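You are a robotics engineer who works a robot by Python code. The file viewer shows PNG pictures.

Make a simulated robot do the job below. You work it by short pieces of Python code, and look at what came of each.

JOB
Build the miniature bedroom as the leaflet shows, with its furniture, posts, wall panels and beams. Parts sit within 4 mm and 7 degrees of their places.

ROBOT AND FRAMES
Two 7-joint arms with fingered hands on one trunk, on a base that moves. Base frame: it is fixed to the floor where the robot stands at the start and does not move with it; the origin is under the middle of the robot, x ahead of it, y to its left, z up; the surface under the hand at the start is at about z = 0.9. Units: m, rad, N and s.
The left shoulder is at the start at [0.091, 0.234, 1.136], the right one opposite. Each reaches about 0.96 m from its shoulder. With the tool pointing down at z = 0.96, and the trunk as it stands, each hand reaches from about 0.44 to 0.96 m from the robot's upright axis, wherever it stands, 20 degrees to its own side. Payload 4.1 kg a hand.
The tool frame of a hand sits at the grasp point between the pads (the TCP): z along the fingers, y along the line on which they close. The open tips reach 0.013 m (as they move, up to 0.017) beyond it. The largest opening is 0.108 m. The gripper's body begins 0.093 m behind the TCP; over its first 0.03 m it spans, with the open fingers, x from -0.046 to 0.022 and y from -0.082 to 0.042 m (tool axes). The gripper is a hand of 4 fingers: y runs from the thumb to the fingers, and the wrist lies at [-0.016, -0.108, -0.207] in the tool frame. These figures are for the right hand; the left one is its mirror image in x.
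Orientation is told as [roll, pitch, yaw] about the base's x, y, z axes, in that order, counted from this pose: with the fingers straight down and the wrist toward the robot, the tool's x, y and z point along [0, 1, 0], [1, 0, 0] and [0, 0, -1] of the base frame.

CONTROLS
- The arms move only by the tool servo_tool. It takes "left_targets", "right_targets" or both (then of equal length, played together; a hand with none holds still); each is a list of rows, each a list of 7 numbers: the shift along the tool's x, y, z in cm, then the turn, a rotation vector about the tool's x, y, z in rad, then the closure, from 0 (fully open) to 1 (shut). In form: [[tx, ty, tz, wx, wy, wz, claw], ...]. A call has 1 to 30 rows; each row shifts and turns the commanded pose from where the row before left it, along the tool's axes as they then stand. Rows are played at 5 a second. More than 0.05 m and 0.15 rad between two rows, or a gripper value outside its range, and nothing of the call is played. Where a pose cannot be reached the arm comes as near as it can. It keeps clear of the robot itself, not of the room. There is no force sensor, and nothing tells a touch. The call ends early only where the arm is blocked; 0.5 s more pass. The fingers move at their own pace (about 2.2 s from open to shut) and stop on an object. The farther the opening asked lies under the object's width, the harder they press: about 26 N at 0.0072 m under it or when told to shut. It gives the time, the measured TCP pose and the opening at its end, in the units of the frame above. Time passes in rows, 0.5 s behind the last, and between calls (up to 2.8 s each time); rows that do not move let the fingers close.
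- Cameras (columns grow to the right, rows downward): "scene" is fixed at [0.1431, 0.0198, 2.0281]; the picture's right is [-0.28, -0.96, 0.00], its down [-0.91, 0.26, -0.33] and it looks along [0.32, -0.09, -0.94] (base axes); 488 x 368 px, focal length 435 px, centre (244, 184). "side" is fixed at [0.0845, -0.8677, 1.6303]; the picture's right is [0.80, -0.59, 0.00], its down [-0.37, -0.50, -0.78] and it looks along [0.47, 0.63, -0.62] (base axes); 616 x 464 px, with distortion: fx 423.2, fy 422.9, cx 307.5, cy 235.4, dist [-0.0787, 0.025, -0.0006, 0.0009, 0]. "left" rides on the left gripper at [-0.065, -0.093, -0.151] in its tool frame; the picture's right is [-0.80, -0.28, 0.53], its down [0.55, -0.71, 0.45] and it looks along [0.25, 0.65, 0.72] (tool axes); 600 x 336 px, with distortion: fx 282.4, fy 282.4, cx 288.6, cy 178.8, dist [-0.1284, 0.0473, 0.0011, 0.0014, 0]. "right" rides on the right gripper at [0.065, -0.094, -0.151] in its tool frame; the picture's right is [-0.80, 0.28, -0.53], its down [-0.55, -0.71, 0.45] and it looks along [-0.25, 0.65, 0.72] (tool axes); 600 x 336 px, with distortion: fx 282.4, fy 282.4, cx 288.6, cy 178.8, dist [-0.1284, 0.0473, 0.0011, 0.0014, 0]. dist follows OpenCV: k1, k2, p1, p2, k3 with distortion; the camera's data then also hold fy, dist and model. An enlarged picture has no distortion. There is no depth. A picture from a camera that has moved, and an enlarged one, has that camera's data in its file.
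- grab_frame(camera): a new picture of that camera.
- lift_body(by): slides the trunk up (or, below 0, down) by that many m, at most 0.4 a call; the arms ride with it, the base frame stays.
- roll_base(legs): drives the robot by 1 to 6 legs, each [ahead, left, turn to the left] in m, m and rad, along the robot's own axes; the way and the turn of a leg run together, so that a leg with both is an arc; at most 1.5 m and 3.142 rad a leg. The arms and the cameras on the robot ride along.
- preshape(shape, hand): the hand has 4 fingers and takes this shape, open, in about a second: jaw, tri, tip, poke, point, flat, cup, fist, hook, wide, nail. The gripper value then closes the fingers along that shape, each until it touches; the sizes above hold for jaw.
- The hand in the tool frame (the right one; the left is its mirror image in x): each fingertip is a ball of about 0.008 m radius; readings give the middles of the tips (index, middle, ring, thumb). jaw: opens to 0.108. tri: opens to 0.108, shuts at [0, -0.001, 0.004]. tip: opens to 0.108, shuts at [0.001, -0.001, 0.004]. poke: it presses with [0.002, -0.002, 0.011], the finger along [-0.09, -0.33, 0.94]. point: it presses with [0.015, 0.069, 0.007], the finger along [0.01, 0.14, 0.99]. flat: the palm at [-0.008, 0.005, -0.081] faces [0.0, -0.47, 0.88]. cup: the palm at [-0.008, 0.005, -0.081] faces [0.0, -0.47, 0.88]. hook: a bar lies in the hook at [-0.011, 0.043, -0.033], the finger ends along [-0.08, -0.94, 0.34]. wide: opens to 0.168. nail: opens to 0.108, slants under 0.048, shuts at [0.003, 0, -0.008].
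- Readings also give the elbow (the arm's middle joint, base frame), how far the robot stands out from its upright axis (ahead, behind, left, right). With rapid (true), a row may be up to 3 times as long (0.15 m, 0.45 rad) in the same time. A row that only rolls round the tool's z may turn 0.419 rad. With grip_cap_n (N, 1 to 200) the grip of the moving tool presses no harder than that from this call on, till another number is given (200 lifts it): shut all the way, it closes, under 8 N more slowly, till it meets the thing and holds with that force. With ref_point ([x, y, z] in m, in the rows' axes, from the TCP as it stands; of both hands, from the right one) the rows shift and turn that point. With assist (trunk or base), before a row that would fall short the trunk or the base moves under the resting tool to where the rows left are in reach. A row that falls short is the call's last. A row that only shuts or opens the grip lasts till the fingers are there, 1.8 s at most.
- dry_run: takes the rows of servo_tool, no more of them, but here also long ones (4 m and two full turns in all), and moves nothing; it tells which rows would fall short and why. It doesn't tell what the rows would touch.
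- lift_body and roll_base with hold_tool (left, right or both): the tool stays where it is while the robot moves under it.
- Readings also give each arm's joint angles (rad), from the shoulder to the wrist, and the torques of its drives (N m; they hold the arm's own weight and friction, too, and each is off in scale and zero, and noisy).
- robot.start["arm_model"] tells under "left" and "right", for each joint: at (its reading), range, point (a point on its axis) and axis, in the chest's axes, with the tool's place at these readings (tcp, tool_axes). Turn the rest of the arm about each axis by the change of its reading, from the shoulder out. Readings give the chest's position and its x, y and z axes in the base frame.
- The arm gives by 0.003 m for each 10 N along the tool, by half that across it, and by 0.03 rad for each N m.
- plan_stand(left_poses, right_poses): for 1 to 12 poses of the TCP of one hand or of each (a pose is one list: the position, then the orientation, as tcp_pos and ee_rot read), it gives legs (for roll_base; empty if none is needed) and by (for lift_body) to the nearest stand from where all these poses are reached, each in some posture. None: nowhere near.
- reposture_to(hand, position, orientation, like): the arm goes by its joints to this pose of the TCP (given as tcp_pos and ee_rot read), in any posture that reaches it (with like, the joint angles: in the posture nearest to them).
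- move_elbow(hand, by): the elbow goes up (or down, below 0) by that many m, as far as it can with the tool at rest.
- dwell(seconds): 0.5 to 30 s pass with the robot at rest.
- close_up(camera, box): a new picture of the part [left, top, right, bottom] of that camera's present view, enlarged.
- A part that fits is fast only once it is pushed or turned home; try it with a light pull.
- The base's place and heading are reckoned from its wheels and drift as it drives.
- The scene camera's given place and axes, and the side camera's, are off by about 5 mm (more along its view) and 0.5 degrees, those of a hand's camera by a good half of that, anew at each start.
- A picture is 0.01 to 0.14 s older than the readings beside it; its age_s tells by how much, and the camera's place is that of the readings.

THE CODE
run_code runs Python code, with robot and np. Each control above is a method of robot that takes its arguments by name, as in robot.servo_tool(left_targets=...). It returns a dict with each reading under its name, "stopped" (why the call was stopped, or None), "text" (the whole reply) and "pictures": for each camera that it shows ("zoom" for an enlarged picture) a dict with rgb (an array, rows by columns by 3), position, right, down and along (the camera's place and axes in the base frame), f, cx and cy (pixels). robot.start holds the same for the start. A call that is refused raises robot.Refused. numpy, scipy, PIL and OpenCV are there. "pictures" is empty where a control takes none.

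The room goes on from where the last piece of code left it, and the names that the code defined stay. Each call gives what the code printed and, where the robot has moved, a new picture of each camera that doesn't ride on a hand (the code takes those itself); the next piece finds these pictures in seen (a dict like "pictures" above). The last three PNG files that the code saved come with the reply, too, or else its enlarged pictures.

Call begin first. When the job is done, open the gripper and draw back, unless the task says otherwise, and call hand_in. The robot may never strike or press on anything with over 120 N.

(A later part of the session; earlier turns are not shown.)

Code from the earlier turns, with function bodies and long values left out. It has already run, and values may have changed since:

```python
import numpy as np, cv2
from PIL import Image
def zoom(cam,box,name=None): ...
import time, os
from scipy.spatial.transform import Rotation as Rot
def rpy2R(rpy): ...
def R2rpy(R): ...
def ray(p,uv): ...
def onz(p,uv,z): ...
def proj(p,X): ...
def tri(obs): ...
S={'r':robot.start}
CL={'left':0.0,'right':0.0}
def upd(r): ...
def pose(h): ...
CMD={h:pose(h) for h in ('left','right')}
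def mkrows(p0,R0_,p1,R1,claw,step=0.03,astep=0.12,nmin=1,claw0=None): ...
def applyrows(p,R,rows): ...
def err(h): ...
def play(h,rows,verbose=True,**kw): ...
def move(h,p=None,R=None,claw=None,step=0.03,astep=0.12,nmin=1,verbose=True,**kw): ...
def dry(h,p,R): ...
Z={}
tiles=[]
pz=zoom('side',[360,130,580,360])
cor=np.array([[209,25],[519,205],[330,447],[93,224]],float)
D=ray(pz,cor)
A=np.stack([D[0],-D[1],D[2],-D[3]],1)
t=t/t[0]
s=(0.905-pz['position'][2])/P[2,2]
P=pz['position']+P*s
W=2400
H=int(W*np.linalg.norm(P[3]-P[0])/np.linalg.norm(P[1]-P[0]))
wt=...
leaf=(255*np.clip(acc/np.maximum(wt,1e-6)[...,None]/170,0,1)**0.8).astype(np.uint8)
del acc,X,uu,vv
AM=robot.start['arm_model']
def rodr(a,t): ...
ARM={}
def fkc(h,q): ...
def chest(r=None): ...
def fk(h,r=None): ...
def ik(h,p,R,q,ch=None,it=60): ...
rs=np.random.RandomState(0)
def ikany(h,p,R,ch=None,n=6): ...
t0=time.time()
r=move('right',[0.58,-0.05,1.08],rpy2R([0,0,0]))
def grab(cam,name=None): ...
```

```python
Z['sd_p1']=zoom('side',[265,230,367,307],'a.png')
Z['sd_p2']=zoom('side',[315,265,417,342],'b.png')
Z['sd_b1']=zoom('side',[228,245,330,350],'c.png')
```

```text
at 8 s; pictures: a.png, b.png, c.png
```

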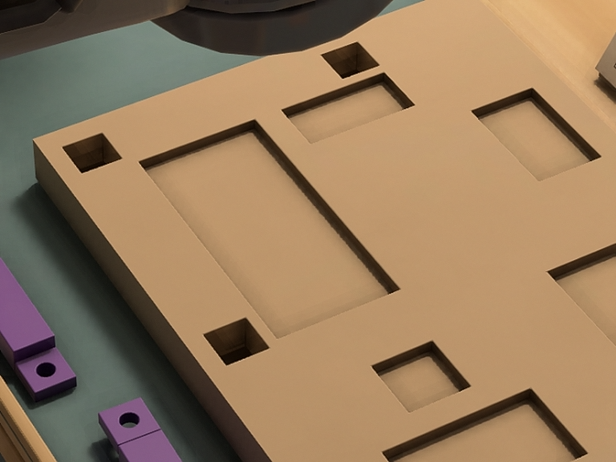

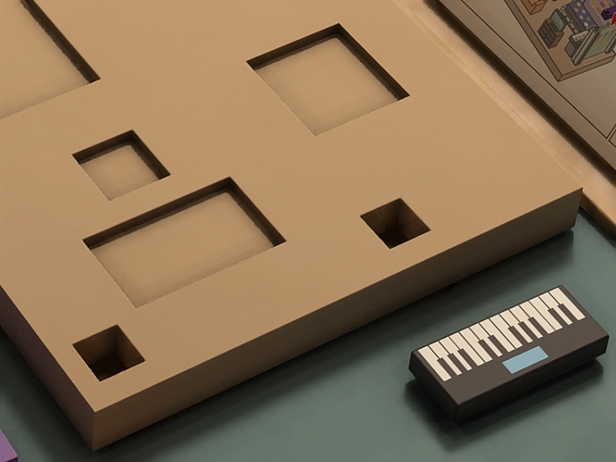

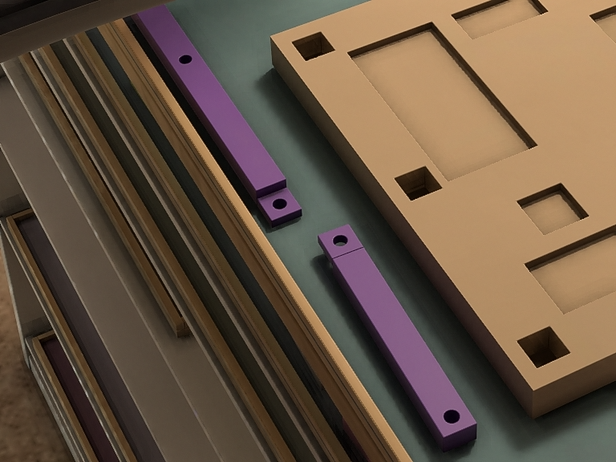

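```python
r=upd(robot.lift_body(by=0.2,hold_tool='right'))
print(r['text'])
CMD['left']=pose('left')
print(err('right'))
```

```text
time_s: 11.2
left_tcp_pos: [0.4976, 0.5505, 1.45]
left_ee_rot: [0.0, -0.003, 0.501]
left_gripper_width: 0.1075
left_shape: jaw
left_fingertips: [[-0.0085, 0.0602, 0.0039], [0.01, 0.0618, 0.0047], [0.0283, 0.0621, -0.0002], [0.007, -0.0611, 0.0016]]
left_joint angles: [1.332, 1.812, -0.607, 1.501, -1.67, 1.728, -2.609]
left_joint torques: [9.79, 4.89, 9.35, -1.26, 0.17, -0.68, 0.04]
left_elbow: [0.1394, 0.5951, 1.4583]
right_tcp_pos: [0.5776, -0.0495, 1.0785]
right_ee_rot: [0.001, 0.001, 0.0]
right_gripper_width: 0.1079
right_shape: jaw
right_fingertips: [[0.0097, 0.061, 0.0038], [-0.0106, 0.062, 0.0039], [-0.0284, 0.0622, -0.0003], [-0.0066, -0.0609, 0.0023]]
right_joint angles: [1.365, 0.784, -1.199, 1.95, -2.241, 1.503, -1.7]
right_joint torques: [22.2, 7.41, 9.1, 1.5, 0.21, -0.21, 0.16]
right_elbow: [0.4403, -0.3979, 1.3181]
trunk travel left (down, up): [-0.825, 0.115]
robot x, y, heading: [0.0, -0.0009, 0.001]
stands out: [0.66, 0.289, 0.664, 0.459]
chest position: [0.0042, 0.0029, 1.3168]
chest axes: [[1.0, 0.0, -0.0035], [0.0, 1.0, -0.0015], [0.0035, 0.0015, 1.0]]
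(array([-2.4,  0.5, -1.5]), array([ 0.0573,  0.0573, -0.    ]))
at 11 s; pictures: scene, side
```

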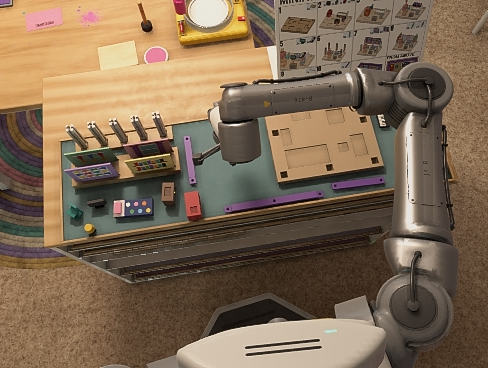

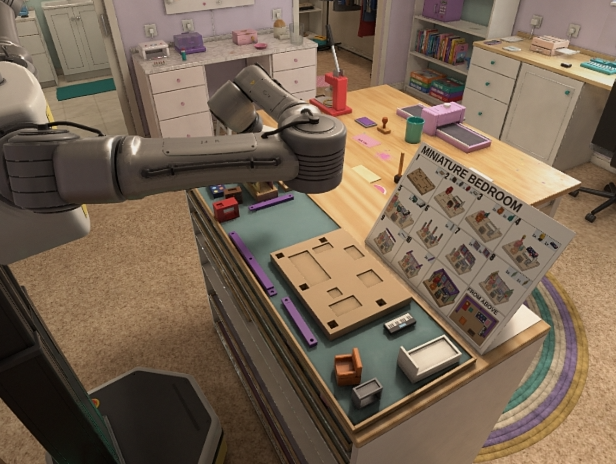

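```python
r=move('right',[0.58,-0.3,1.05],rpy2R([0,0,0]))
print(r['right_joint angles'],r['right_elbow'])
def zat(cam,X,half,name=None,asp=None):
    p=grab(cam); h,w=p['rgb'].shape[:2]
    u,v=proj(p,X); hw=half; hh=half*h/w
    u=np.clip(u,hw,w-hw);v=np.clip(v,hh,h-hh)
    return zoom(cam,[int(round(u-hw)),int(round(v-hh)),int(round(u+hw)),int(round(v+hh))],name)
zat('side',[0.56,-0.3,1.12],110,'a.png');grab('right','b.png');
```

```text
right tcp [ 0.5799 -0.3019  1.0506] rpy [0.001 0.001 0.001] w 0.1079 err mm [-0.1 -1.9  0.6] deg [0.06 0.06 0.06]
[1.115, 1.403, -1.201, 2.0, -2.133, 1.002, -2.087] [0.2712, -0.5712, 1.3508]
at 14 s; pictures: scene, side, a.png, b.png
```

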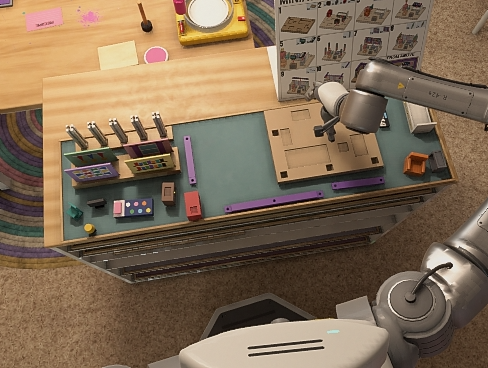

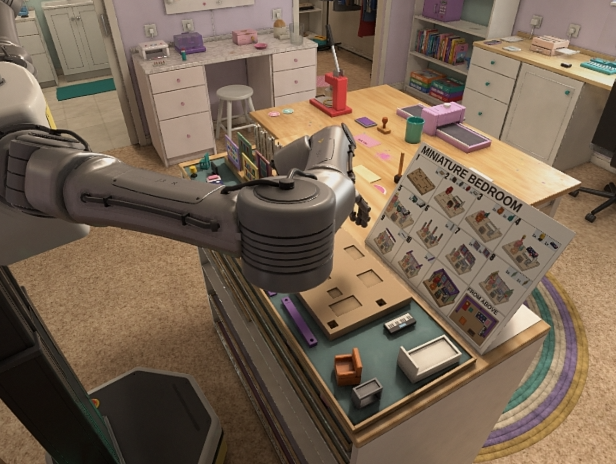

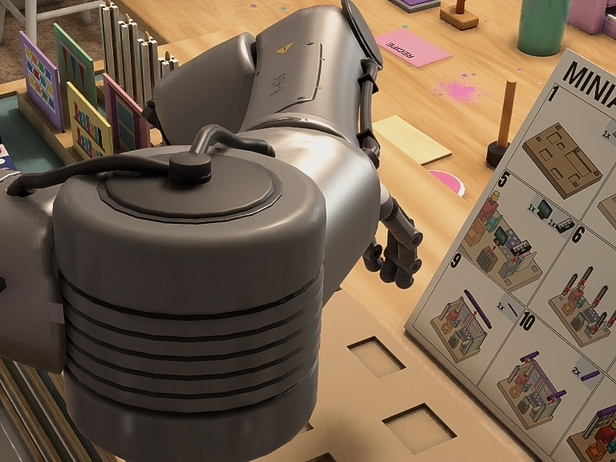

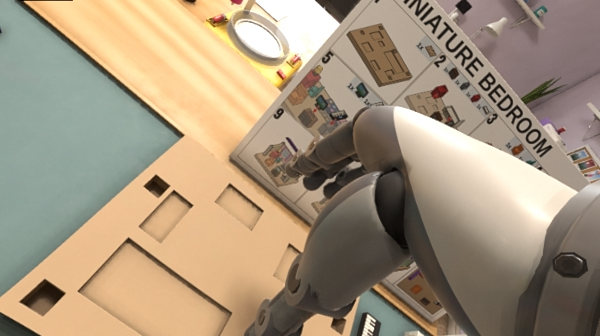

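```python
r=upd(robot.move_elbow(hand='right',by=0.2))
print(r['text'])
zat('side',[0.56,-0.3,1.12],90,'a.png');
```

```text
time_s: 15.6
left_tcp_pos: [0.497, 0.5499, 1.45]
left_ee_rot: [0.0, -0.003, 0.501]
left_gripper_width: 0.1075
left_shape: jaw
left_fingertips: [[-0.0085, 0.0602, 0.0039], [0.01, 0.0618, 0.0047], [0.0283, 0.0621, -0.0002], [0.007, -0.0611, 0.0016]]
left_joint angles: [1.309, 1.813, -0.586, 1.503, -1.669, 1.726, -2.609]
left_joint torques: [10.33, 5.19, 8.75, -0.91, 0.18, -0.57, 0.07]
left_elbow: [0.1352, 0.5963, 1.4621]
right_tcp_pos: [0.58, -0.3008, 1.0497]
right_ee_rot: [0.003, 0.001, 0.0]
right_gripper_width: 0.1079
right_shape: jaw
right_fingertips: [[0.0097, 0.061, 0.0038], [-0.0106, 0.062, 0.0039], [-0.0284, 0.0622, -0.0003], [-0.0066, -0.0609, 0.0023]]
right_joint angles: [2.105, 1.096, -2.525, 2.005, -2.325, 0.49, -1.34]
right_joint torques: [18.14, 0.17, 4.53, -1.87, 0.25, 0.15, 0.14]
right_elbow: [0.3406, -0.4448, 1.5433]
trunk travel left (down, up): [-0.825, 0.115]
robot x, y, heading: [0.0, -0.0009, 0.001]
stands out: [0.662, 0.289, 0.664, 0.523]
chest position: [0.0035, 0.0024, 1.3184]
chest axes: [[1.0, -0.0001, -0.0033], [0.0001, 1.0, -0.0013], [0.0033, 0.0013, 1.0]]
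at 16 s; pictures: scene, side, a.png
```

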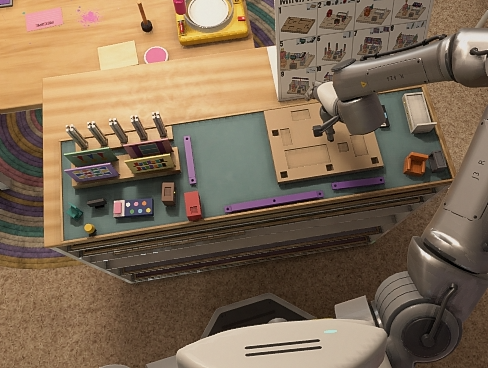

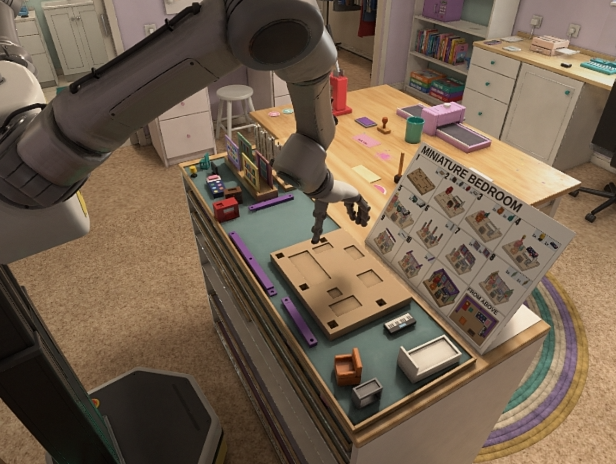

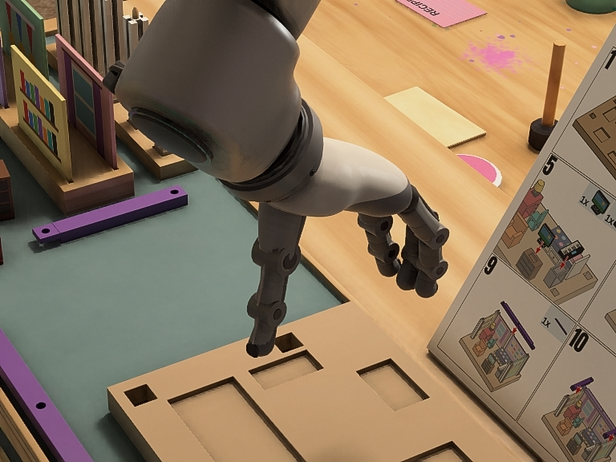

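```python
def claw(h,c,**kw):
    r=upd(robot.servo_tool(**{h+'_targets':[[0,0,0,0,0,0,float(c)]]},**kw)); CL[h]=float(c); return r
def shape(h,s):
    r=upd(robot.preshape(shape=s,hand=h)); CL[h]=0.0; return r
TIPS={}
ims=[];ims2=[]
for s in ('jaw','tri','tip','nail'):
    r=shape('right',s);TIPS[s]=[]
    row=[];row2=[]
    for c in (0,0.2,0.4,0.5,0.6,0.7,0.8,0.9,0.97):
        r=claw('right',c)
        TIPS[s].append((c,r['right_gripper_width'],np.array(r['right_fingertips'])))
        print(s,c,r['right_gripper_width'],(np.array(r['right_fingertips'])*1000).round(1).tolist())
        if c in (0.5,0.8):
            row.append(cv2.resize(zat('side',[0.58,-0.3,1.085],50)['rgb'],(462,346)));row2.append(grab('right')['rgb'][80:,130:480])
    ims.append(np.vstack(row));ims2.append(np.vstack(row2))
Image.fromarray(np.hstack(ims)).save('a.png');Image.fromarray(np.hstack(ims2)).save('b.png')
```

```text
jaw 0 0.1079 [[9.7, 61.0, 3.8], [-10.6, 62.0, 3.9], [-28.4, 62.2, -0.3], [-6.6, -60.9, 2.3]]
jaw 0.2 0.0849 [[9.1, 50.1, 3.5], [-9.4, 50.1, 3.9], [-26.9, 51.4, -0.5], [-6.5, -51.4, 1.9]]
jaw 0.4 0.0641 [[8.7, 40.4, 4.5], [-10.2, 40.7, 3.2], [-27.0, 41.2, 0.3], [-4.1, -39.0, 3.4]]
jaw 0.5 0.0528 [[8.6, 34.1, 4.0], [-10.6, 33.6, 4.0], [-25.6, 35.2, -0.5], [-2.5, -33.9, 2.2]]
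jaw 0.6 0.0428 [[8.5, 28.9, 3.9], [-9.4, 29.1, 3.7], [-26.6, 29.0, -0.3], [-2.4, -29.2, 2.9]]
jaw 0.7 0.0338 [[8.0, 22.6, 4.1], [-9.8, 22.7, 3.9], [-26.9, 24.5, -0.2], [-1.5, -23.8, 2.9]]
jaw 0.8 0.02 [[8.3, 13.3, 2.8], [-9.8, 16.2, 3.5], [-26.6, 19.0, -0.3], [1.1, -12.5, 1.1]]
jaw 0.9 0.0094 [[9.6, 13.5, 3.9], [-10.5, 13.4, 3.8], [-27.2, 14.5, -0.5], [0.2, -13.1, 4.4]]
jaw 0.97 0.0051 [[8.3, 9.4, 3.8], [-10.2, 9.0, 4.3], [-27.3, 10.2, 0.8], [0.7, -8.8, 3.5]]
tri 0 0.1078 [[9.5, 59.3, 5.9], [-10.3, 62.1, 4.1], [-27.3, -6.6, -59.1], [-6.8, -61.1, 1.9]]
tri 0.2 0.0867 [[9.0, 50.1, 4.9], [-9.8, 50.8, 3.8], [-26.7, -8.0, -59.8], [-5.7, -50.1, 3.9]]
tri 0.4 0.0637 [[9.2, 40.3, 3.1], [-8.0, 39.8, 3.8], [-26.7, -8.0, -59.8], [-4.0, -40.1, 2.3]]
tri 0.5 0.0528 [[10.5, 34.6, 4.2], [-9.5, 35.2, 4.9], [-26.7, -7.9, -59.1], [-2.8, -34.4, 3.1]]
tri 0.6 0.0425 [[9.0, 28.5, 4.3], [-8.7, 28.8, 3.8], [-26.8, -8.2, -59.1], [-1.9, -29.8, 3.4]]
tri 0.7 0.0321 [[9.9, 23.1, 4.0], [-8.5, 24.0, 4.7], [-26.8, -8.2, -59.1], [-1.4, -24.0, 2.9]]
tri 0.8 0.0181 [[9.4, 14.5, 3.4], [-9.4, 12.2, 3.0], [-26.3, -8.1, -60.4], [0.7, -8.7, 1.0]]
tri 0.9 0.0111 [[9.6, 12.1, 4.4], [-8.3, 11.8, 4.5], [-26.3, -8.1, -60.4], [1.1, -10.5, 1.7]]
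tri 0.97 0.0038 [[9.9, 8.7, 4.4], [-9.7, 6.6, 3.4], [-26.5, -8.5, -59.9], [1.7, -7.1, 1.5]]
tip 0 0.1004 [[0.3, 61.1, 3.0], [-10.2, -4.2, -49.9], [-26.5, -8.5, -59.9], [-6.7, -60.7, 2.2]]
tip 0.2 0.0885 [[-0.3, 50.9, 5.5], [-10.0, -3.9, -51.7], [-26.5, -8.5, -59.9], [-6.2, -50.3, 3.4]]
tip 0.4 0.0635 [[0.3, 39.2, 4.0], [-10.0, -3.9, -51.7], [-26.5, -8.5, -59.9], [-3.8, -40.6, 2.8]]
tip 0.5 0.0542 [[-0.1, 33.6, 3.9], [-10.0, -3.9, -51.7], [-27.0, -8.2, -58.7], [-3.0, -34.4, 2.8]]
tip 0.6 0.0444 [[0.7, 28.9, 4.2], [-8.5, -3.9, -50.5], [-27.7, -7.5, -60.3], [-2.2, -30.2, 3.0]]
tip 0.7 0.0297 [[-0.3, 23.8, 3.7], [-8.5, -3.9, -50.5], [-27.7, -7.5, -60.3], [-1.8, -23.8, 2.7]]
tip 0.8 0.0209 [[0.4, 17.0, 4.0], [-8.5, -3.9, -50.5], [-27.1, -6.9, -60.7], [-1.0, -16.6, 3.4]]
tip 0.9 0.0085 [[1.0, 12.7, 3.4], [-8.5, -3.9, -50.5], [-27.1, -6.9, -60.7], [-0.5, -14.2, 4.0]]
tip 0.97 0.0047 [[0.2, 7.9, 3.7], [-8.4, -3.9, -52.6], [-27.0, -7.0, -61.2], [0.8, -7.6, 2.1]]
nail 0 0.1029 [[-0.7, 59.8, 4.1], [-8.8, -3.6, -50.3], [-27.1, -6.6, -59.3], [-7.5, -61.2, 2.2]]
nail 0.2 0.0877 [[0.1, 49.8, 5.3], [-9.2, -3.8, -52.3], [-27.1, -6.6, -59.3], [-5.3, -46.0, 3.5]]
nail 0.4 0.0657 [[-0.3, 39.5, 1.0], [-9.6, -4.2, -49.8], [-27.3, -8.1, -60.9], [-3.8, -40.1, 0.1]]
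nail 0.5 0.0525 [[-0.4, 34.4, -5.0], [-9.2, -3.5, -50.9], [-27.3, -8.1, -60.9], [-2.2, -34.6, -5.9]]
nail 0.6 0.0437 [[0.7, 29.0, -7.8], [-9.2, -3.5, -50.9], [-27.3, -8.1, -60.9], [-1.6, -29.5, -9.8]]
nail 0.7 0.0268 [[1.8, 20.4, -9.3], [-8.9, -4.1, -53.4], [-27.3, -7.7, -61.0], [-0.4, -20.4, -10.1]]
nail 0.8 0.0214 [[2.0, 17.7, -7.9], [-8.2, -4.0, -51.5], [-27.5, -7.8, -59.5], [1.8, -17.0, -9.7]]
nail 0.9 0.0101 [[2.5, 12.3, -6.7], [-8.2, -4.0, -51.5], [-27.5, -7.8, -59.5], [2.0, -12.6, -9.1]]
nail 0.97 0.0027 [[2.4, 8.5, -8.1], [-8.2, -4.0, -51.5], [-27.5, -7.8, -59.5], [1.7, -8.3, -8.3]]
at 60 s; pictures: scene, side, a.png, b.png
```

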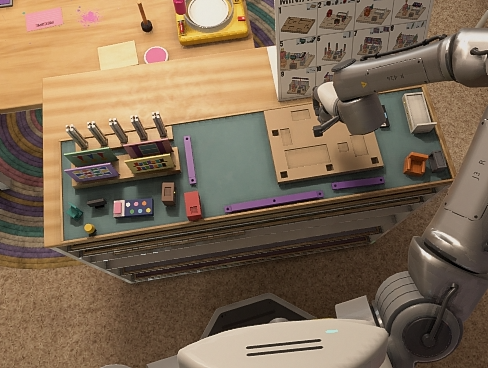

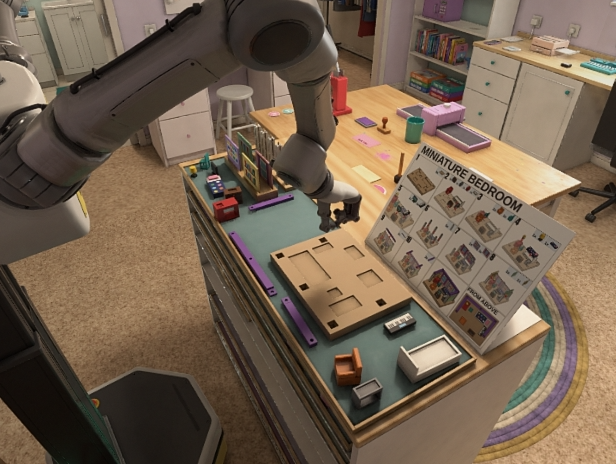

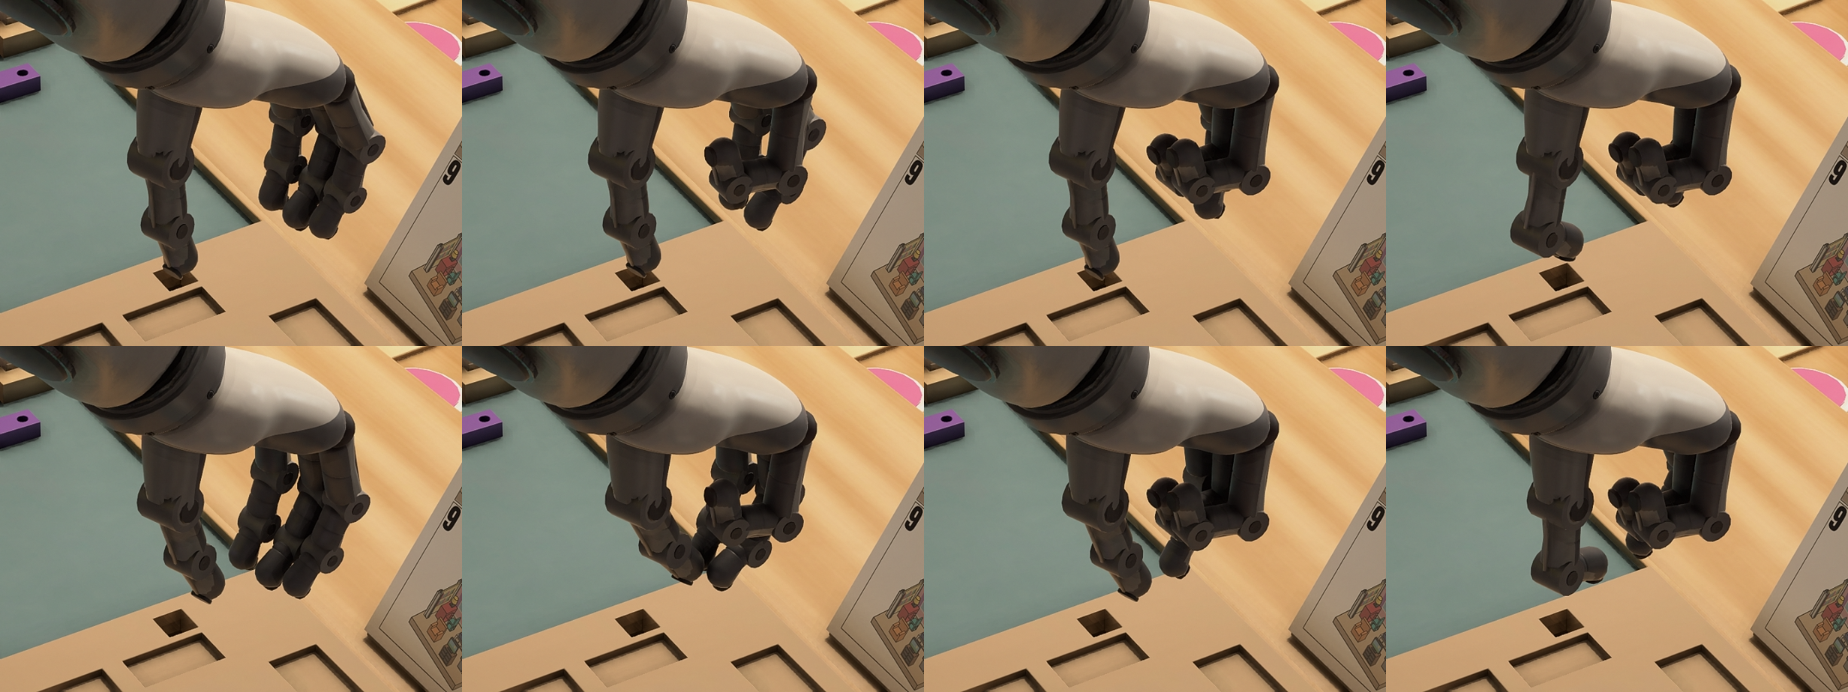

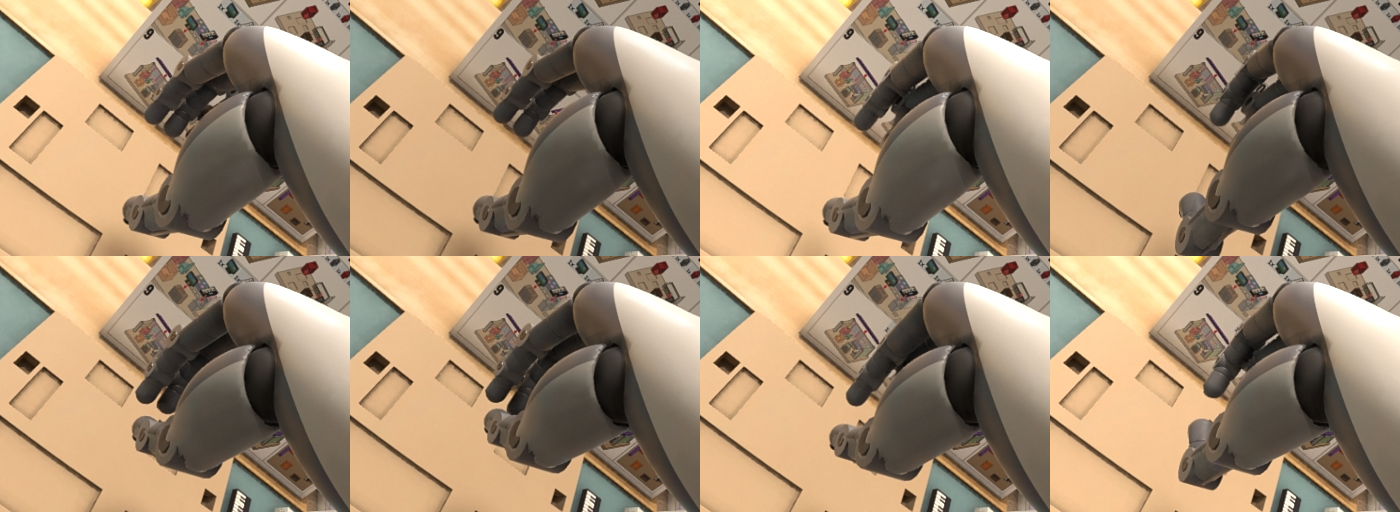

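```python
shape('right','tip');claw('right',0.8)
CAMT={'right':np.array([0.065,-0.094,-0.151]),'left':np.array([-0.065,-0.093,-0.151])}
def tilesof(cam,X,zf=3,margin=8,maxn=12):
    p=grab(cam);h,w=p['rgb'].shape[:2]
    X=np.array(X,float).reshape(-1,3)
    X=X[(X-p['position'])@p['along']>0.03]
    uv=proj(p,X).reshape(-1,2)
    lo=np.clip(uv.min(0)-margin,0,[w,h]);hi=np.clip(uv.max(0)+margin,0,[w,h])
    tw,th=int(np.ceil(w/zf)),int(np.ceil(h/zf));out=[]
    nx=max(1,int(np.ceil((hi[0]-lo[0]-4)/(tw-4))));ny=max(1,int(np.ceil((hi[1]-lo[1]-4)/(th-4))))
    cxs=[(lo[0]+hi[0])/2+(i-(nx-1)/2)*(tw-4) for i in range(nx)];cys=[(lo[1]+hi[1])/2+(i-(ny-1)/2)*(th-4) for i in range(ny)]
    for cy in cys:
        for cx in cxs:
            x0=int(np.clip(cx-tw/2,0,w-tw));y0=int(np.clip(cy-th/2,0,h-th))
            if len(out)<maxn: out.append(zoom(cam,[x0,y0,x0+tw,y0+th]))
    return p,out
def mosaic(ts):
    # join tiles that share one pinhole frame
    f=ts[0]['f'];ex=[]
    for t in ts:
        h,w=t['rgb'].shape[:2];s=f/t['f'];ex.append([(-t['cx'])*s,(-t['cy'])*s,(w-1-t['cx'])*s,(h-1-t['cy'])*s])
    ex=np.array(ex);lo=np.floor(ex[:,:2].min(0));hi=np.ceil(ex[:,2:].max(0));W,H=(hi-lo+1).astype(int)
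    acc=np.zeros((H,W,3),np.float32);wt=np.zeros((H,W),np.float32)
    for t in ts:
        h,w=t['rgb'].shape[:2];s=f/t['f']
        M=np.array([[s,0,-t['cx']*s-lo[0]],[0,s,-t['cy']*s-lo[1]]])
        yy,xx=np.mgrid[:h,:w];m=np.clip(np.minimum(np.minimum(xx,w-1-xx),np.minimum(yy,h-1-yy)),0,25).astype(np.float32)
        mm=cv2.warpAffine(m,M,(W,H));acc+=cv2.warpAffine(t['rgb'].astype(np.float32),M,(W,H),flags=cv2.INTER_CUBIC,borderMode=cv2.BORDER_REPLICATE)*mm[...,None];wt+=mm
    o={k:ts[0][k] for k in ('position','right','down','along','f')};o['cx']=-lo[0];o['cy']=-lo[1]
    o['rgb']=np.clip(acc/np.maximum(wt,1e-6)[...,None],0,255).astype(np.uint8);o['valid']=wt>0.5
    return o
PLC=np.array([[0.4957,-0.1854,0.925],[0.4667,-0.4731,0.925],[0.6796,-0.4985,0.925],[0.7146,-0.2016,0.925]])
def lookpose(h,X,dist,rpy):
    R=rpy2R(rpy);d=np.array([0.14 if h=='right' else -0.14,0.51,0.98]);d/=np.linalg.norm(d)
    return np.array(X)-R@d*dist-R@CAMT[h],R
CAL=[]
def calview(h,X,zf=2):
    p,ts=tilesof(h,X,zf)
    v=dict(hand=h,full=p,tiles=ts,cmd=(CMD[h][0].copy(),CMD[h][1].copy()),meas=pose(h),r={k:x for k,x in S['r'].items() if k!='pictures'})
    return v
p,R=lookpose('right',[0.59,-0.34,0.925],0.34,[0,0,0]);print(p)
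r=move('right',p,R);print(r['right_elbow'])
v=calview('right',PLC);CAL.append(v)
print([(t['f'],t['cx'],t['cy'],t['position'],t['along']) for t in v['tiles']],v['full']['position'],v['full']['along'])
Image.fromarray(mosaic(v['tiles'])['rgb']).save('a.png');Image.fromarray(v['full']['rgb']).save('b.png')
```

```text
[ 0.5283 -0.4477  1.0732]
right tcp [ 0.525  -0.4507  1.0722] rpy [0.003 0.001 0.001] w 0.0226 err mm [-3.3 -3.  -1. ] deg [0.17 0.06 0.06]
[0.169, -0.5843, 1.4732]
[(508.5, 575.6, 304.5, array([ 0.4334, -0.386 ,  1.2245]), array([ 0.6493, -0.2467, -0.7195])), (510.3, 576.4, 22.2, array([ 0.4334, -0.386 ,  1.2245]), array([ 0.6493, -0.2467, -0.7195]))] [ 0.4334 -0.386   1.2245] [ 0.6493 -0.2467 -0.7195]
at 65 s; pictures: scene, side, a.png, b.png
```

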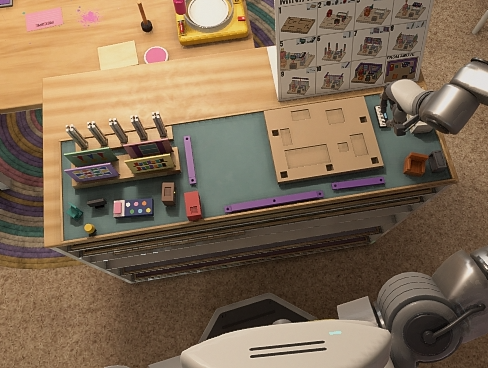

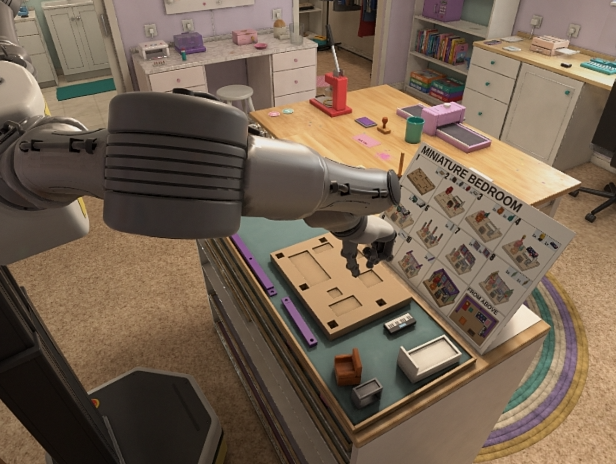

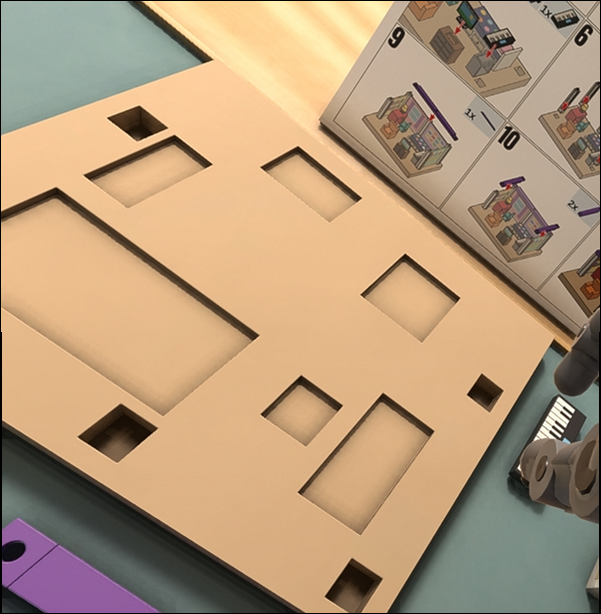

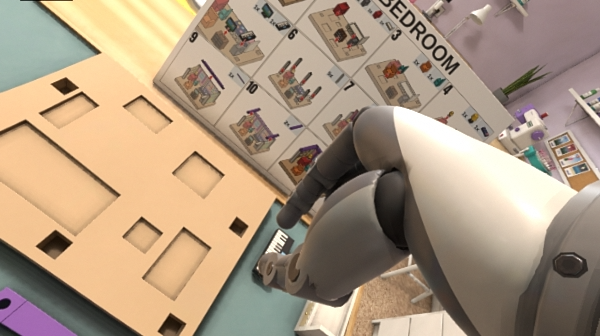

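```python
_,SCP=tilesof('scene',np.r_[PLC,[[0.4,-0.63,0.9],[0.68,-0.68,0.9],[0.45,0.0,0.9]]],5,maxn=20)
def settle(t=0.5):
    return upd(robot.dwell(seconds=t))
for i in range(3):
    r=settle();print(r['right_tcp_pos'],r['right_ee_rot'],grab('right')['position'])
def lookpose(h,X,dist,rpy):
    R=rpy2R(rpy);d=np.array([0.02 if h=='right' else -0.02,0.58,0.88]);d/=np.linalg.norm(d)
    return np.array(X)-R@d*dist-R@CAMT[h],R
C0=[0.59,-0.34,0.925]
for dist,rpy in [(0.40,[0,0.15,0]),(0.36,[0,0,0.6]),(0.36,[0,0.3,1.1]),(0.36,[0.2,0,1.57]),(0.38,[0,0.2,-0.5]),(0.36,[0,-0.25,0.2])]:
    p,R=lookpose('right',C0,dist,rpy);print(p,dry('right',p,R)['text'].split('\n')[0])
```

```text
[0.525, -0.4505, 1.0738] [0.001, 0.001, 0.0] [ 0.4336 -0.3859  1.2248]
[0.5254, -0.45, 1.0733] [0.001, 0.001, 0.0] [ 0.4332 -0.3853  1.2249]
[0.5255, -0.45, 1.0734] [0.001, 0.001, 0.0] [ 0.4333 -0.3853  1.2249]
[ 0.4927 -0.4126  1.1247] every row is in reach
[ 0.5447 -0.4581  1.0745] right hand would fall short: row 2, 3, 4 (row 2: joint 7 at its end (1 is at the shoulder); short by 0.003 m and 0.087 rad; another posture of the arm reaches the last pose; with assist the robot looks for a place from which the rows are in reach)
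[ 0.629  -0.4218  1.0986] right hand would fall short: row 2, 3, 4, 5, 6, 7, 8 (row 2: joint 7 at its end (1 is at the shoulder); short by 0.004 m and 0.035 rad; another posture of the arm reaches the last pose; with assist the robot looks for a place from which the rows are in reach)
[ 0.69   -0.4442  1.0573] right hand would fall short: row 2, 3, 4, 5, 6, 7, 8, 9, 10, 11 (row 2: joint 7 at its end (1 is at the shoulder); short by 0.01 m and 0.105 rad; the last pose is in reach with the trunk moved by -0.05 m; with assist the robot looks for a place from which the rows are in reach)
[ 0.4854 -0.3651  1.1108] every row is in reach
[ 0.4692 -0.4378  1.0441] every row is in reach
at 66 s; pictures: scene, side, 136_zoom.png, 137_zoom.png, 138_zoom.png
```

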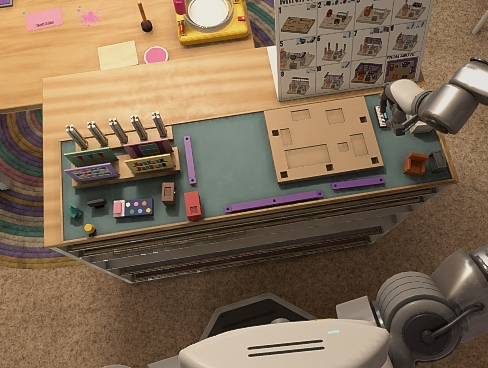

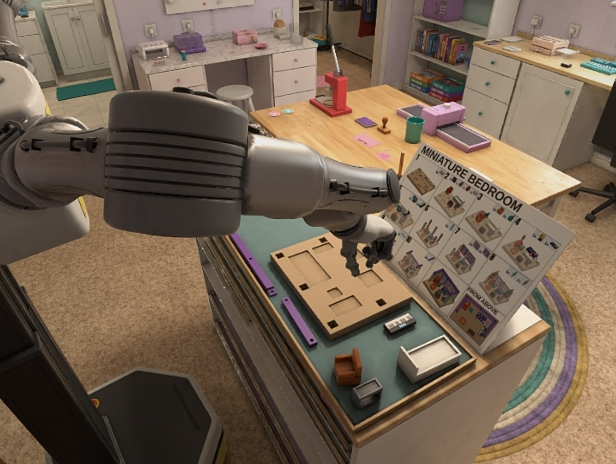

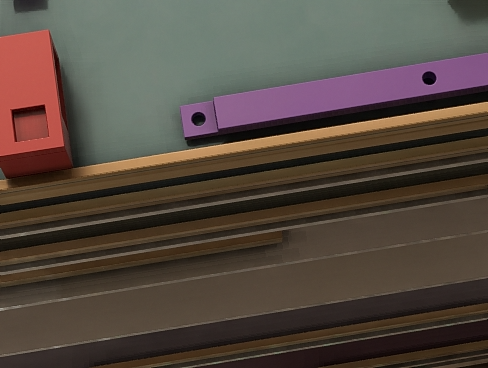

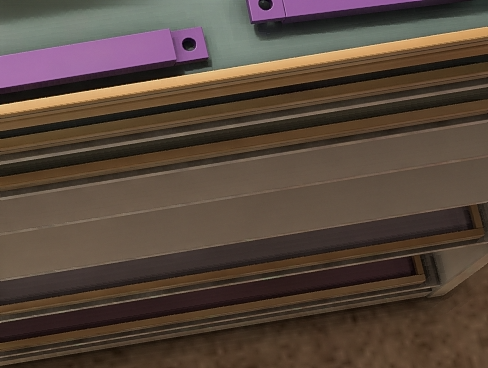

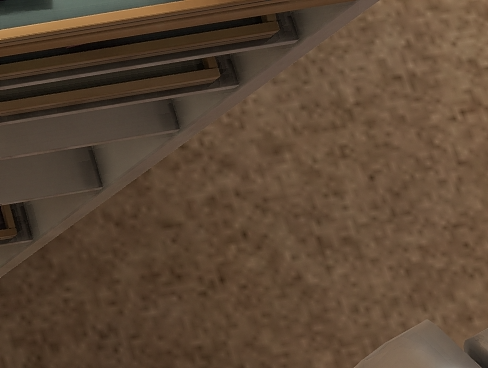

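```python
def blank():
    Image.fromarray(np.zeros((8,8,3),np.uint8)).save('z.png')
ims=[]
for dist,rpy in [(0.36,[0,-0.25,0.1]),(0.40,[0,0.15,0]),(0.38,[0,0.2,-0.5]),(0.36,[-0.25,0.1,-0.9])]:
    p,R=lookpose('right',C0,dist,rpy);t=dry('right',p,R)['text'].split('\n')[0];print(p,t)
    if 'every row' not in t: continue
    r=move('right',p,R);settle(1.0);print(r['right_joint angles'])
    v=calview('right',PLC);CAL.append(v);ims.append(v['full']['rgb'])
Image.fromarray(np.vstack(ims)).save('a.png')
```

```text
[ 0.46   -0.4252  1.0441] every row is in reach
right tcp [ 0.4563 -0.4275  1.0444] rpy [-0.002 -0.252  0.1  ] w 0.0226 err mm [-3.7 -2.3  0.3] deg [-0.1  -0.13 -0.03]
[1.833, 1.951, -2.309, 2.306, -2.751, 0.45, -1.761]
[ 0.4927 -0.4126  1.1247] every row is in reach
right tcp [ 0.4905 -0.4133  1.1265] rpy [0.    0.157 0.005] w 0.0226 err mm [-2.2 -0.7  1.8] deg [-0.    0.4   0.29]
[1.936, 1.805, -2.119, 2.019, -1.637, 0.824, -2.553]
[ 0.4854 -0.3651  1.1108] every row is in reach
right tcp [ 0.4847 -0.3644  1.1104] rpy [ 0.001  0.197 -0.501] w 0.0226 err mm [-0.7  0.7 -0.4] deg [-0.03 -0.18 -0.07]
[1.925, 1.611, -2.063, 2.131, -1.836, 1.082, -1.695]
[ 0.5102 -0.2919  1.0972] every row is in reach
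right tcp [ 0.5092 -0.2907  1.0942] rpy [-0.252  0.098 -0.896] w 0.0226 err mm [-1.   1.2 -3. ] deg [-0.16  0.02  0.24]
[1.909, 1.107, -2.033, 1.984, -1.717, 1.452, -1.147]
at 76 s; pictures: scene, side, a.png
```

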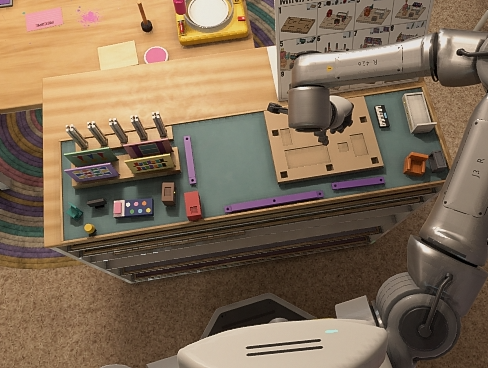

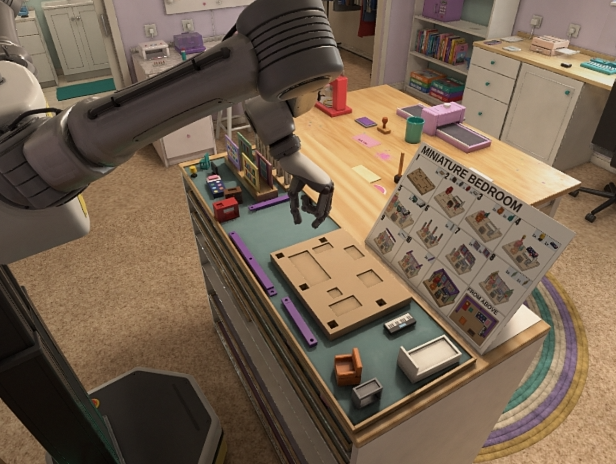

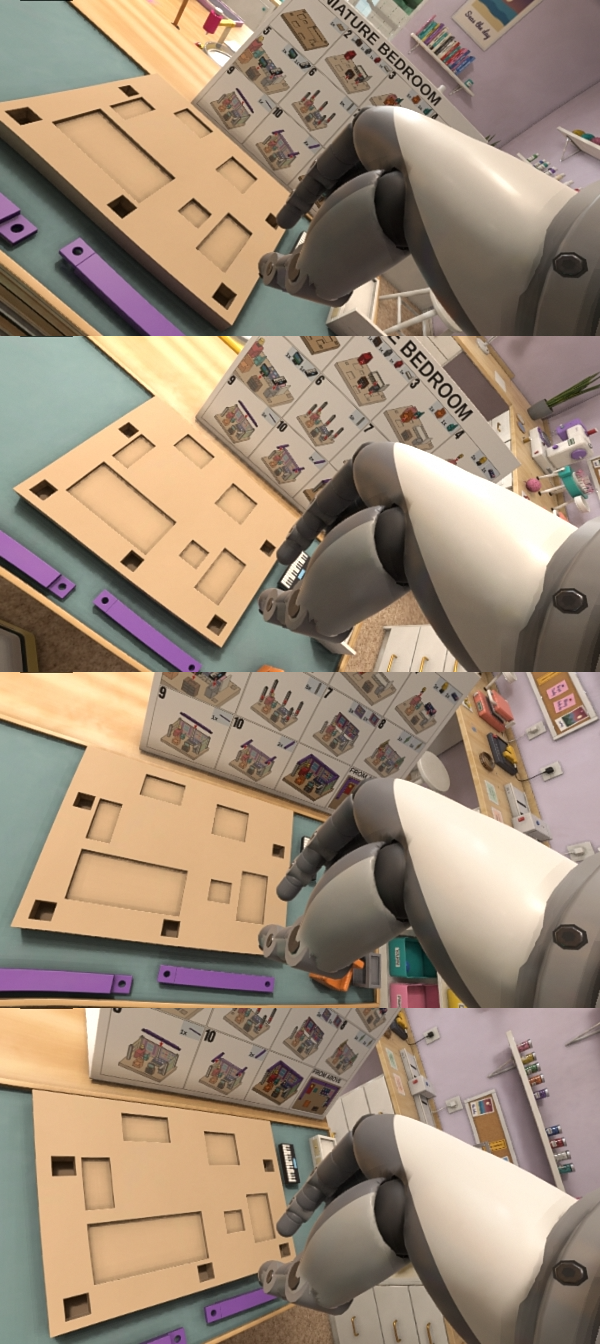

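```python
_,SDP=tilesof('side',np.r_[PLC,[[0.4,-0.63,0.9],[0.68,-0.68,0.9],[0.45,0.0,0.9]]],5,maxn=20)
print(len(SDP))
def margin(h,q):
    m=ARM[h];return min((q-m['rng'][:,0]).min(),(m['rng'][:,1]-q).min())
def flip(q):
    q=np.array(q,float);q[4]+=np.pi if q[4]<0 else -np.pi;q[5]*=-1;q[6]+=np.pi if q[6]<0 else -np.pi;return q
q=np.array(S['r']['right_joint angles'])
for nm,q0 in (('now',q),('flip',flip(q))):
  for X in ([0.58,-0.34,0.98],[0.58,-0.05,0.94]):
    q1,ok=ik('right',X,rpy2R([0,0,-0.3]),q0)
    for sg in (1,-1):
        qq=q1.copy();y=-0.3;log=[]
        while abs(y)<4:
            y+=sg*0.1;q2,ok=ik('right',X,rpy2R([0,0,y]),qq)
            if not ok or np.abs(q2-qq).max()>0.6:break
            qq=q2;log.append(abs(qq[5]))
        print(nm,X,sg,round(np.degrees(y)),qq.round(2),min(log) if log else None)
Image.fromarray(mosaic(SDP)['rgb']).save('a.png')
```

```text
9
now [0.58, -0.34, 0.98] 1 57 [ 1.87  1.12 -2.53  1.71 -2.83 -0.27 -1.72] 0.0031770623650620947
now [0.58, -0.34, 0.98] -1 -229 [ 1.22  1.09 -1.66  1.11 -0.77  1.45  0.89] 0.9154515828768326
now [0.58, -0.05, 0.94] 1 138 [ 1.85  0.27 -2.51  1.2  -2.83 -0.98 -2.27] 0.013788033458462311
now [0.58, -0.05, 0.94] -1 -229 [ 1.18  0.6  -1.4   1.11 -1.03  1.28  1.39] 1.2183293555768222
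flip [0.58, -0.34, 0.98] 1 229 [ 1.76  0.76 -2.45  1.32 -1.05  1.33 -0.34] 0.0034754572759952357
flip [0.58, -0.34, 0.98] -1 -109 [ 1.18  1.01 -1.45  1.92  1.26 -1.9   2.97] 1.0132091586561733
flip [0.58, -0.05, 0.94] 1 229 [ 1.71  0.19 -2.31  0.97 -0.8   1.49 -0.11] 0.014547261539694066
flip [0.58, -0.05, 0.94] -1 -80 [ 1.38  0.41 -1.65  1.75  1.23 -1.84  2.97] 1.3231745484727861
at 76 s; pictures: a.png
```

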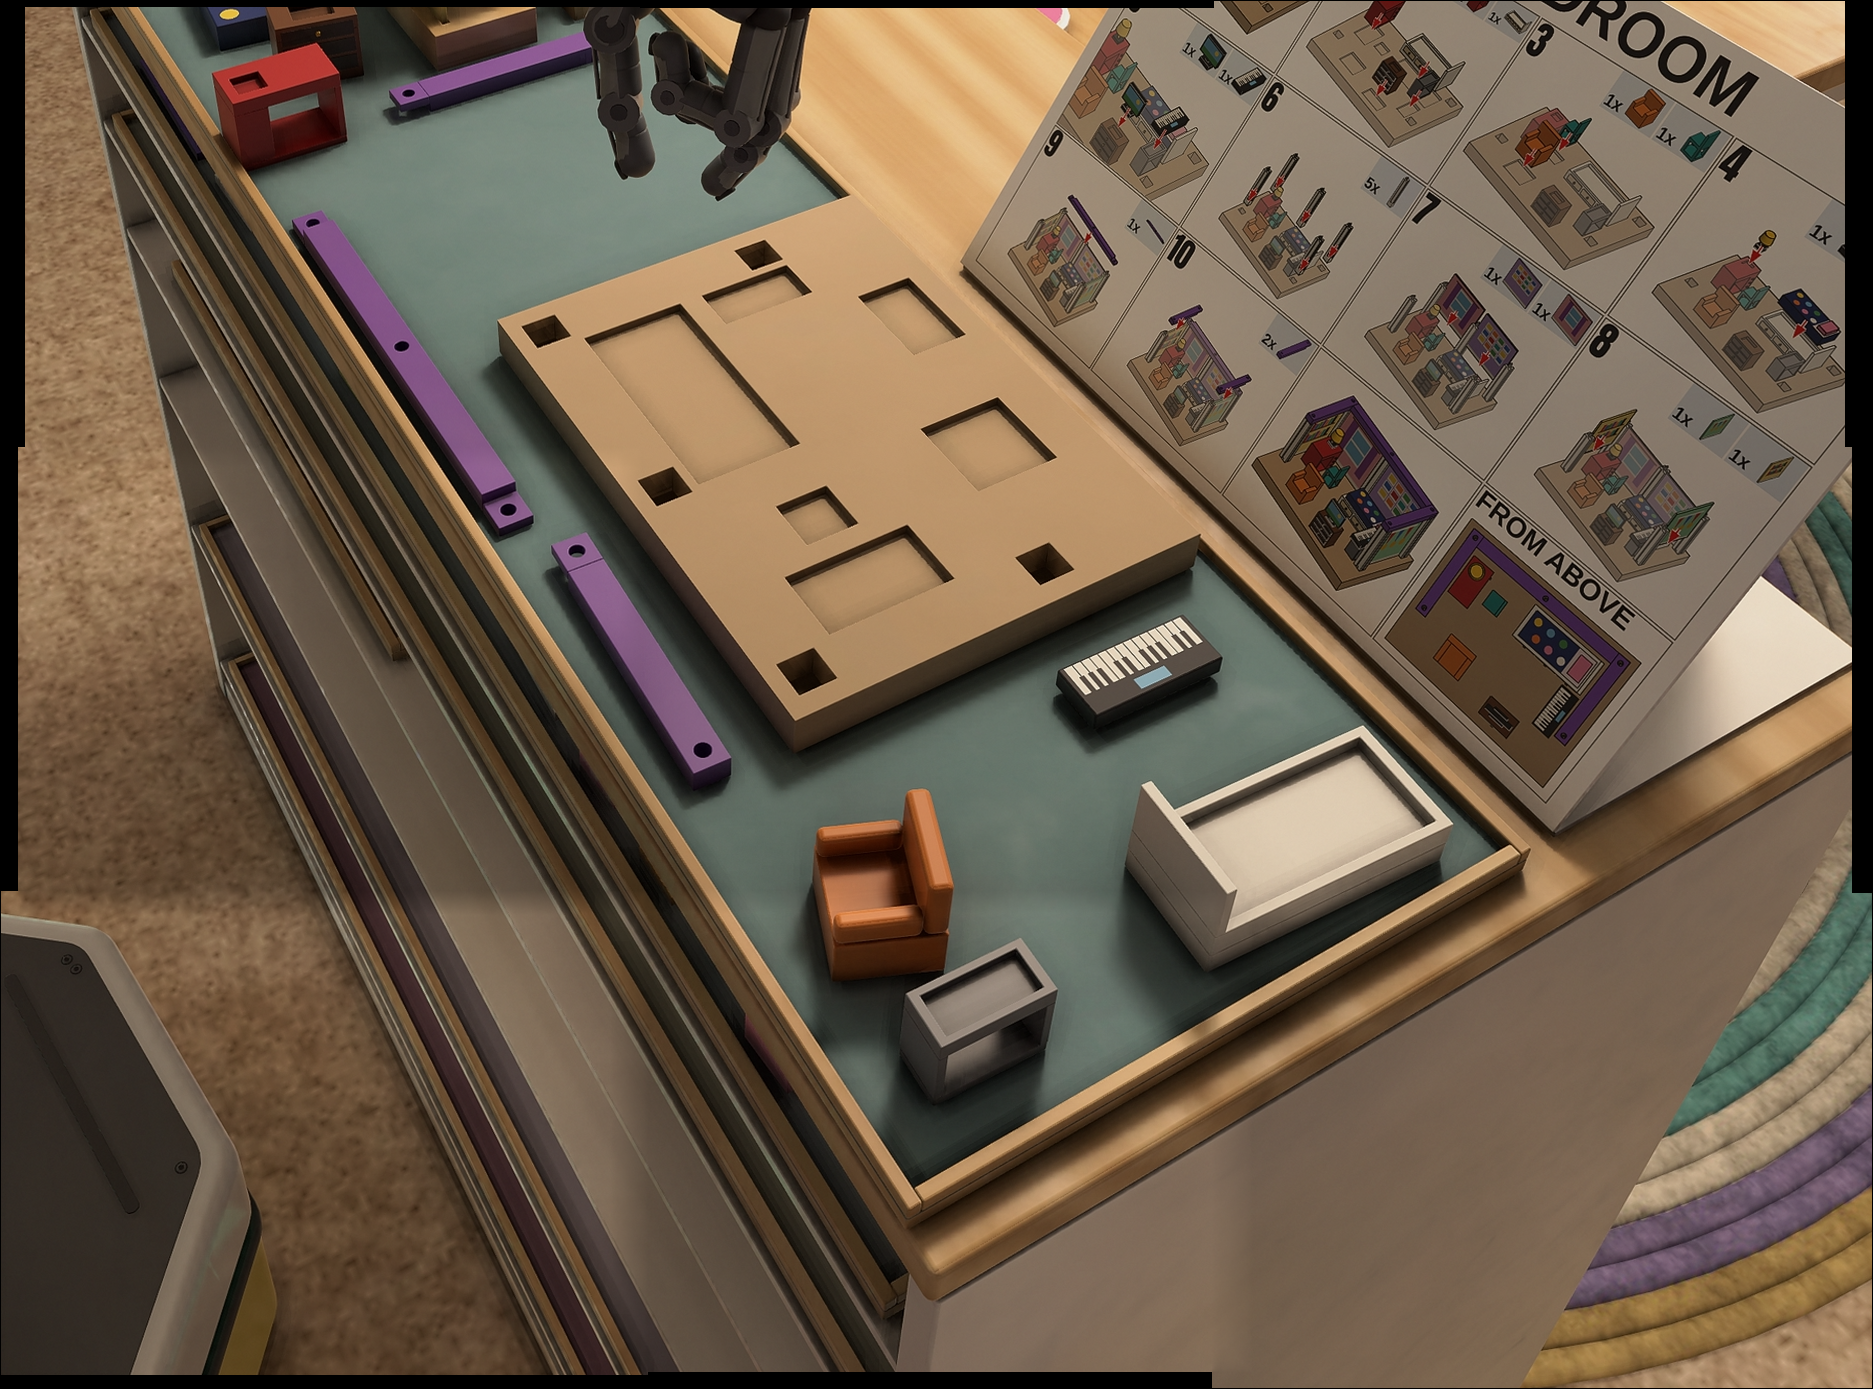

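```python
ims=[]
for dist,rpy in [(0.38,[0,0,-1.4]),(0.38,[0,0.1,-2.0]),(0.40,[0,0.35,-1.6])]:
    p,R=lookpose('right',C0,dist,rpy);t=dry('right',p,R)['text'].split('\n')[0];print(p,t)
    if 'every row' not in t: continue
    r=move('right',p,R);settle(1.0);print(r['right_joint angles'])
    v=calview('right',PLC);CAL.append(v);ims.append(v['full']['rgb'])
Image.fromarray(np.vstack(ims)).save('a.png')
SCM=mosaic(SCP);SDM=mosaic(SDP)
Image.fromarray(SCM['rgb'][:750,300:]).save('b.png')
```

```text
[ 0.4993 -0.2389  1.0912] every row is in reach
right tcp [ 0.498  -0.2392  1.0895] rpy [ 0.    -0.008 -1.4  ] w 0.0226 err mm [-1.3 -0.3 -1.7] deg [-0.45 -0.08 -0.  ]
[1.895, 0.935, -1.993, 2.002, -1.616, 1.566, -0.405]
[ 0.5651 -0.2209  1.1019] every row is in reach
right tcp [ 0.5632 -0.2213  1.1019] rpy [-0.002  0.099 -1.998] w 0.0226 err mm [-1.9 -0.4  0. ] deg [-0.    0.13  0.13]
[1.813, 0.885, -1.93, 1.595, -1.309, 1.637, -0.229]
[ 0.5191 -0.2822  1.1401] every row is in reach
right tcp [ 0.517  -0.2824  1.139 ] rpy [ 0.009  0.347 -1.597] w 0.0226 err mm [-2.1 -0.2 -1.1] deg [-0.19 -0.48 -0.  ]
[1.852, 1.297, -1.878, 1.923, -1.452, 1.452, -0.642]
at 84 s; pictures: scene, side, a.png, b.png
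```

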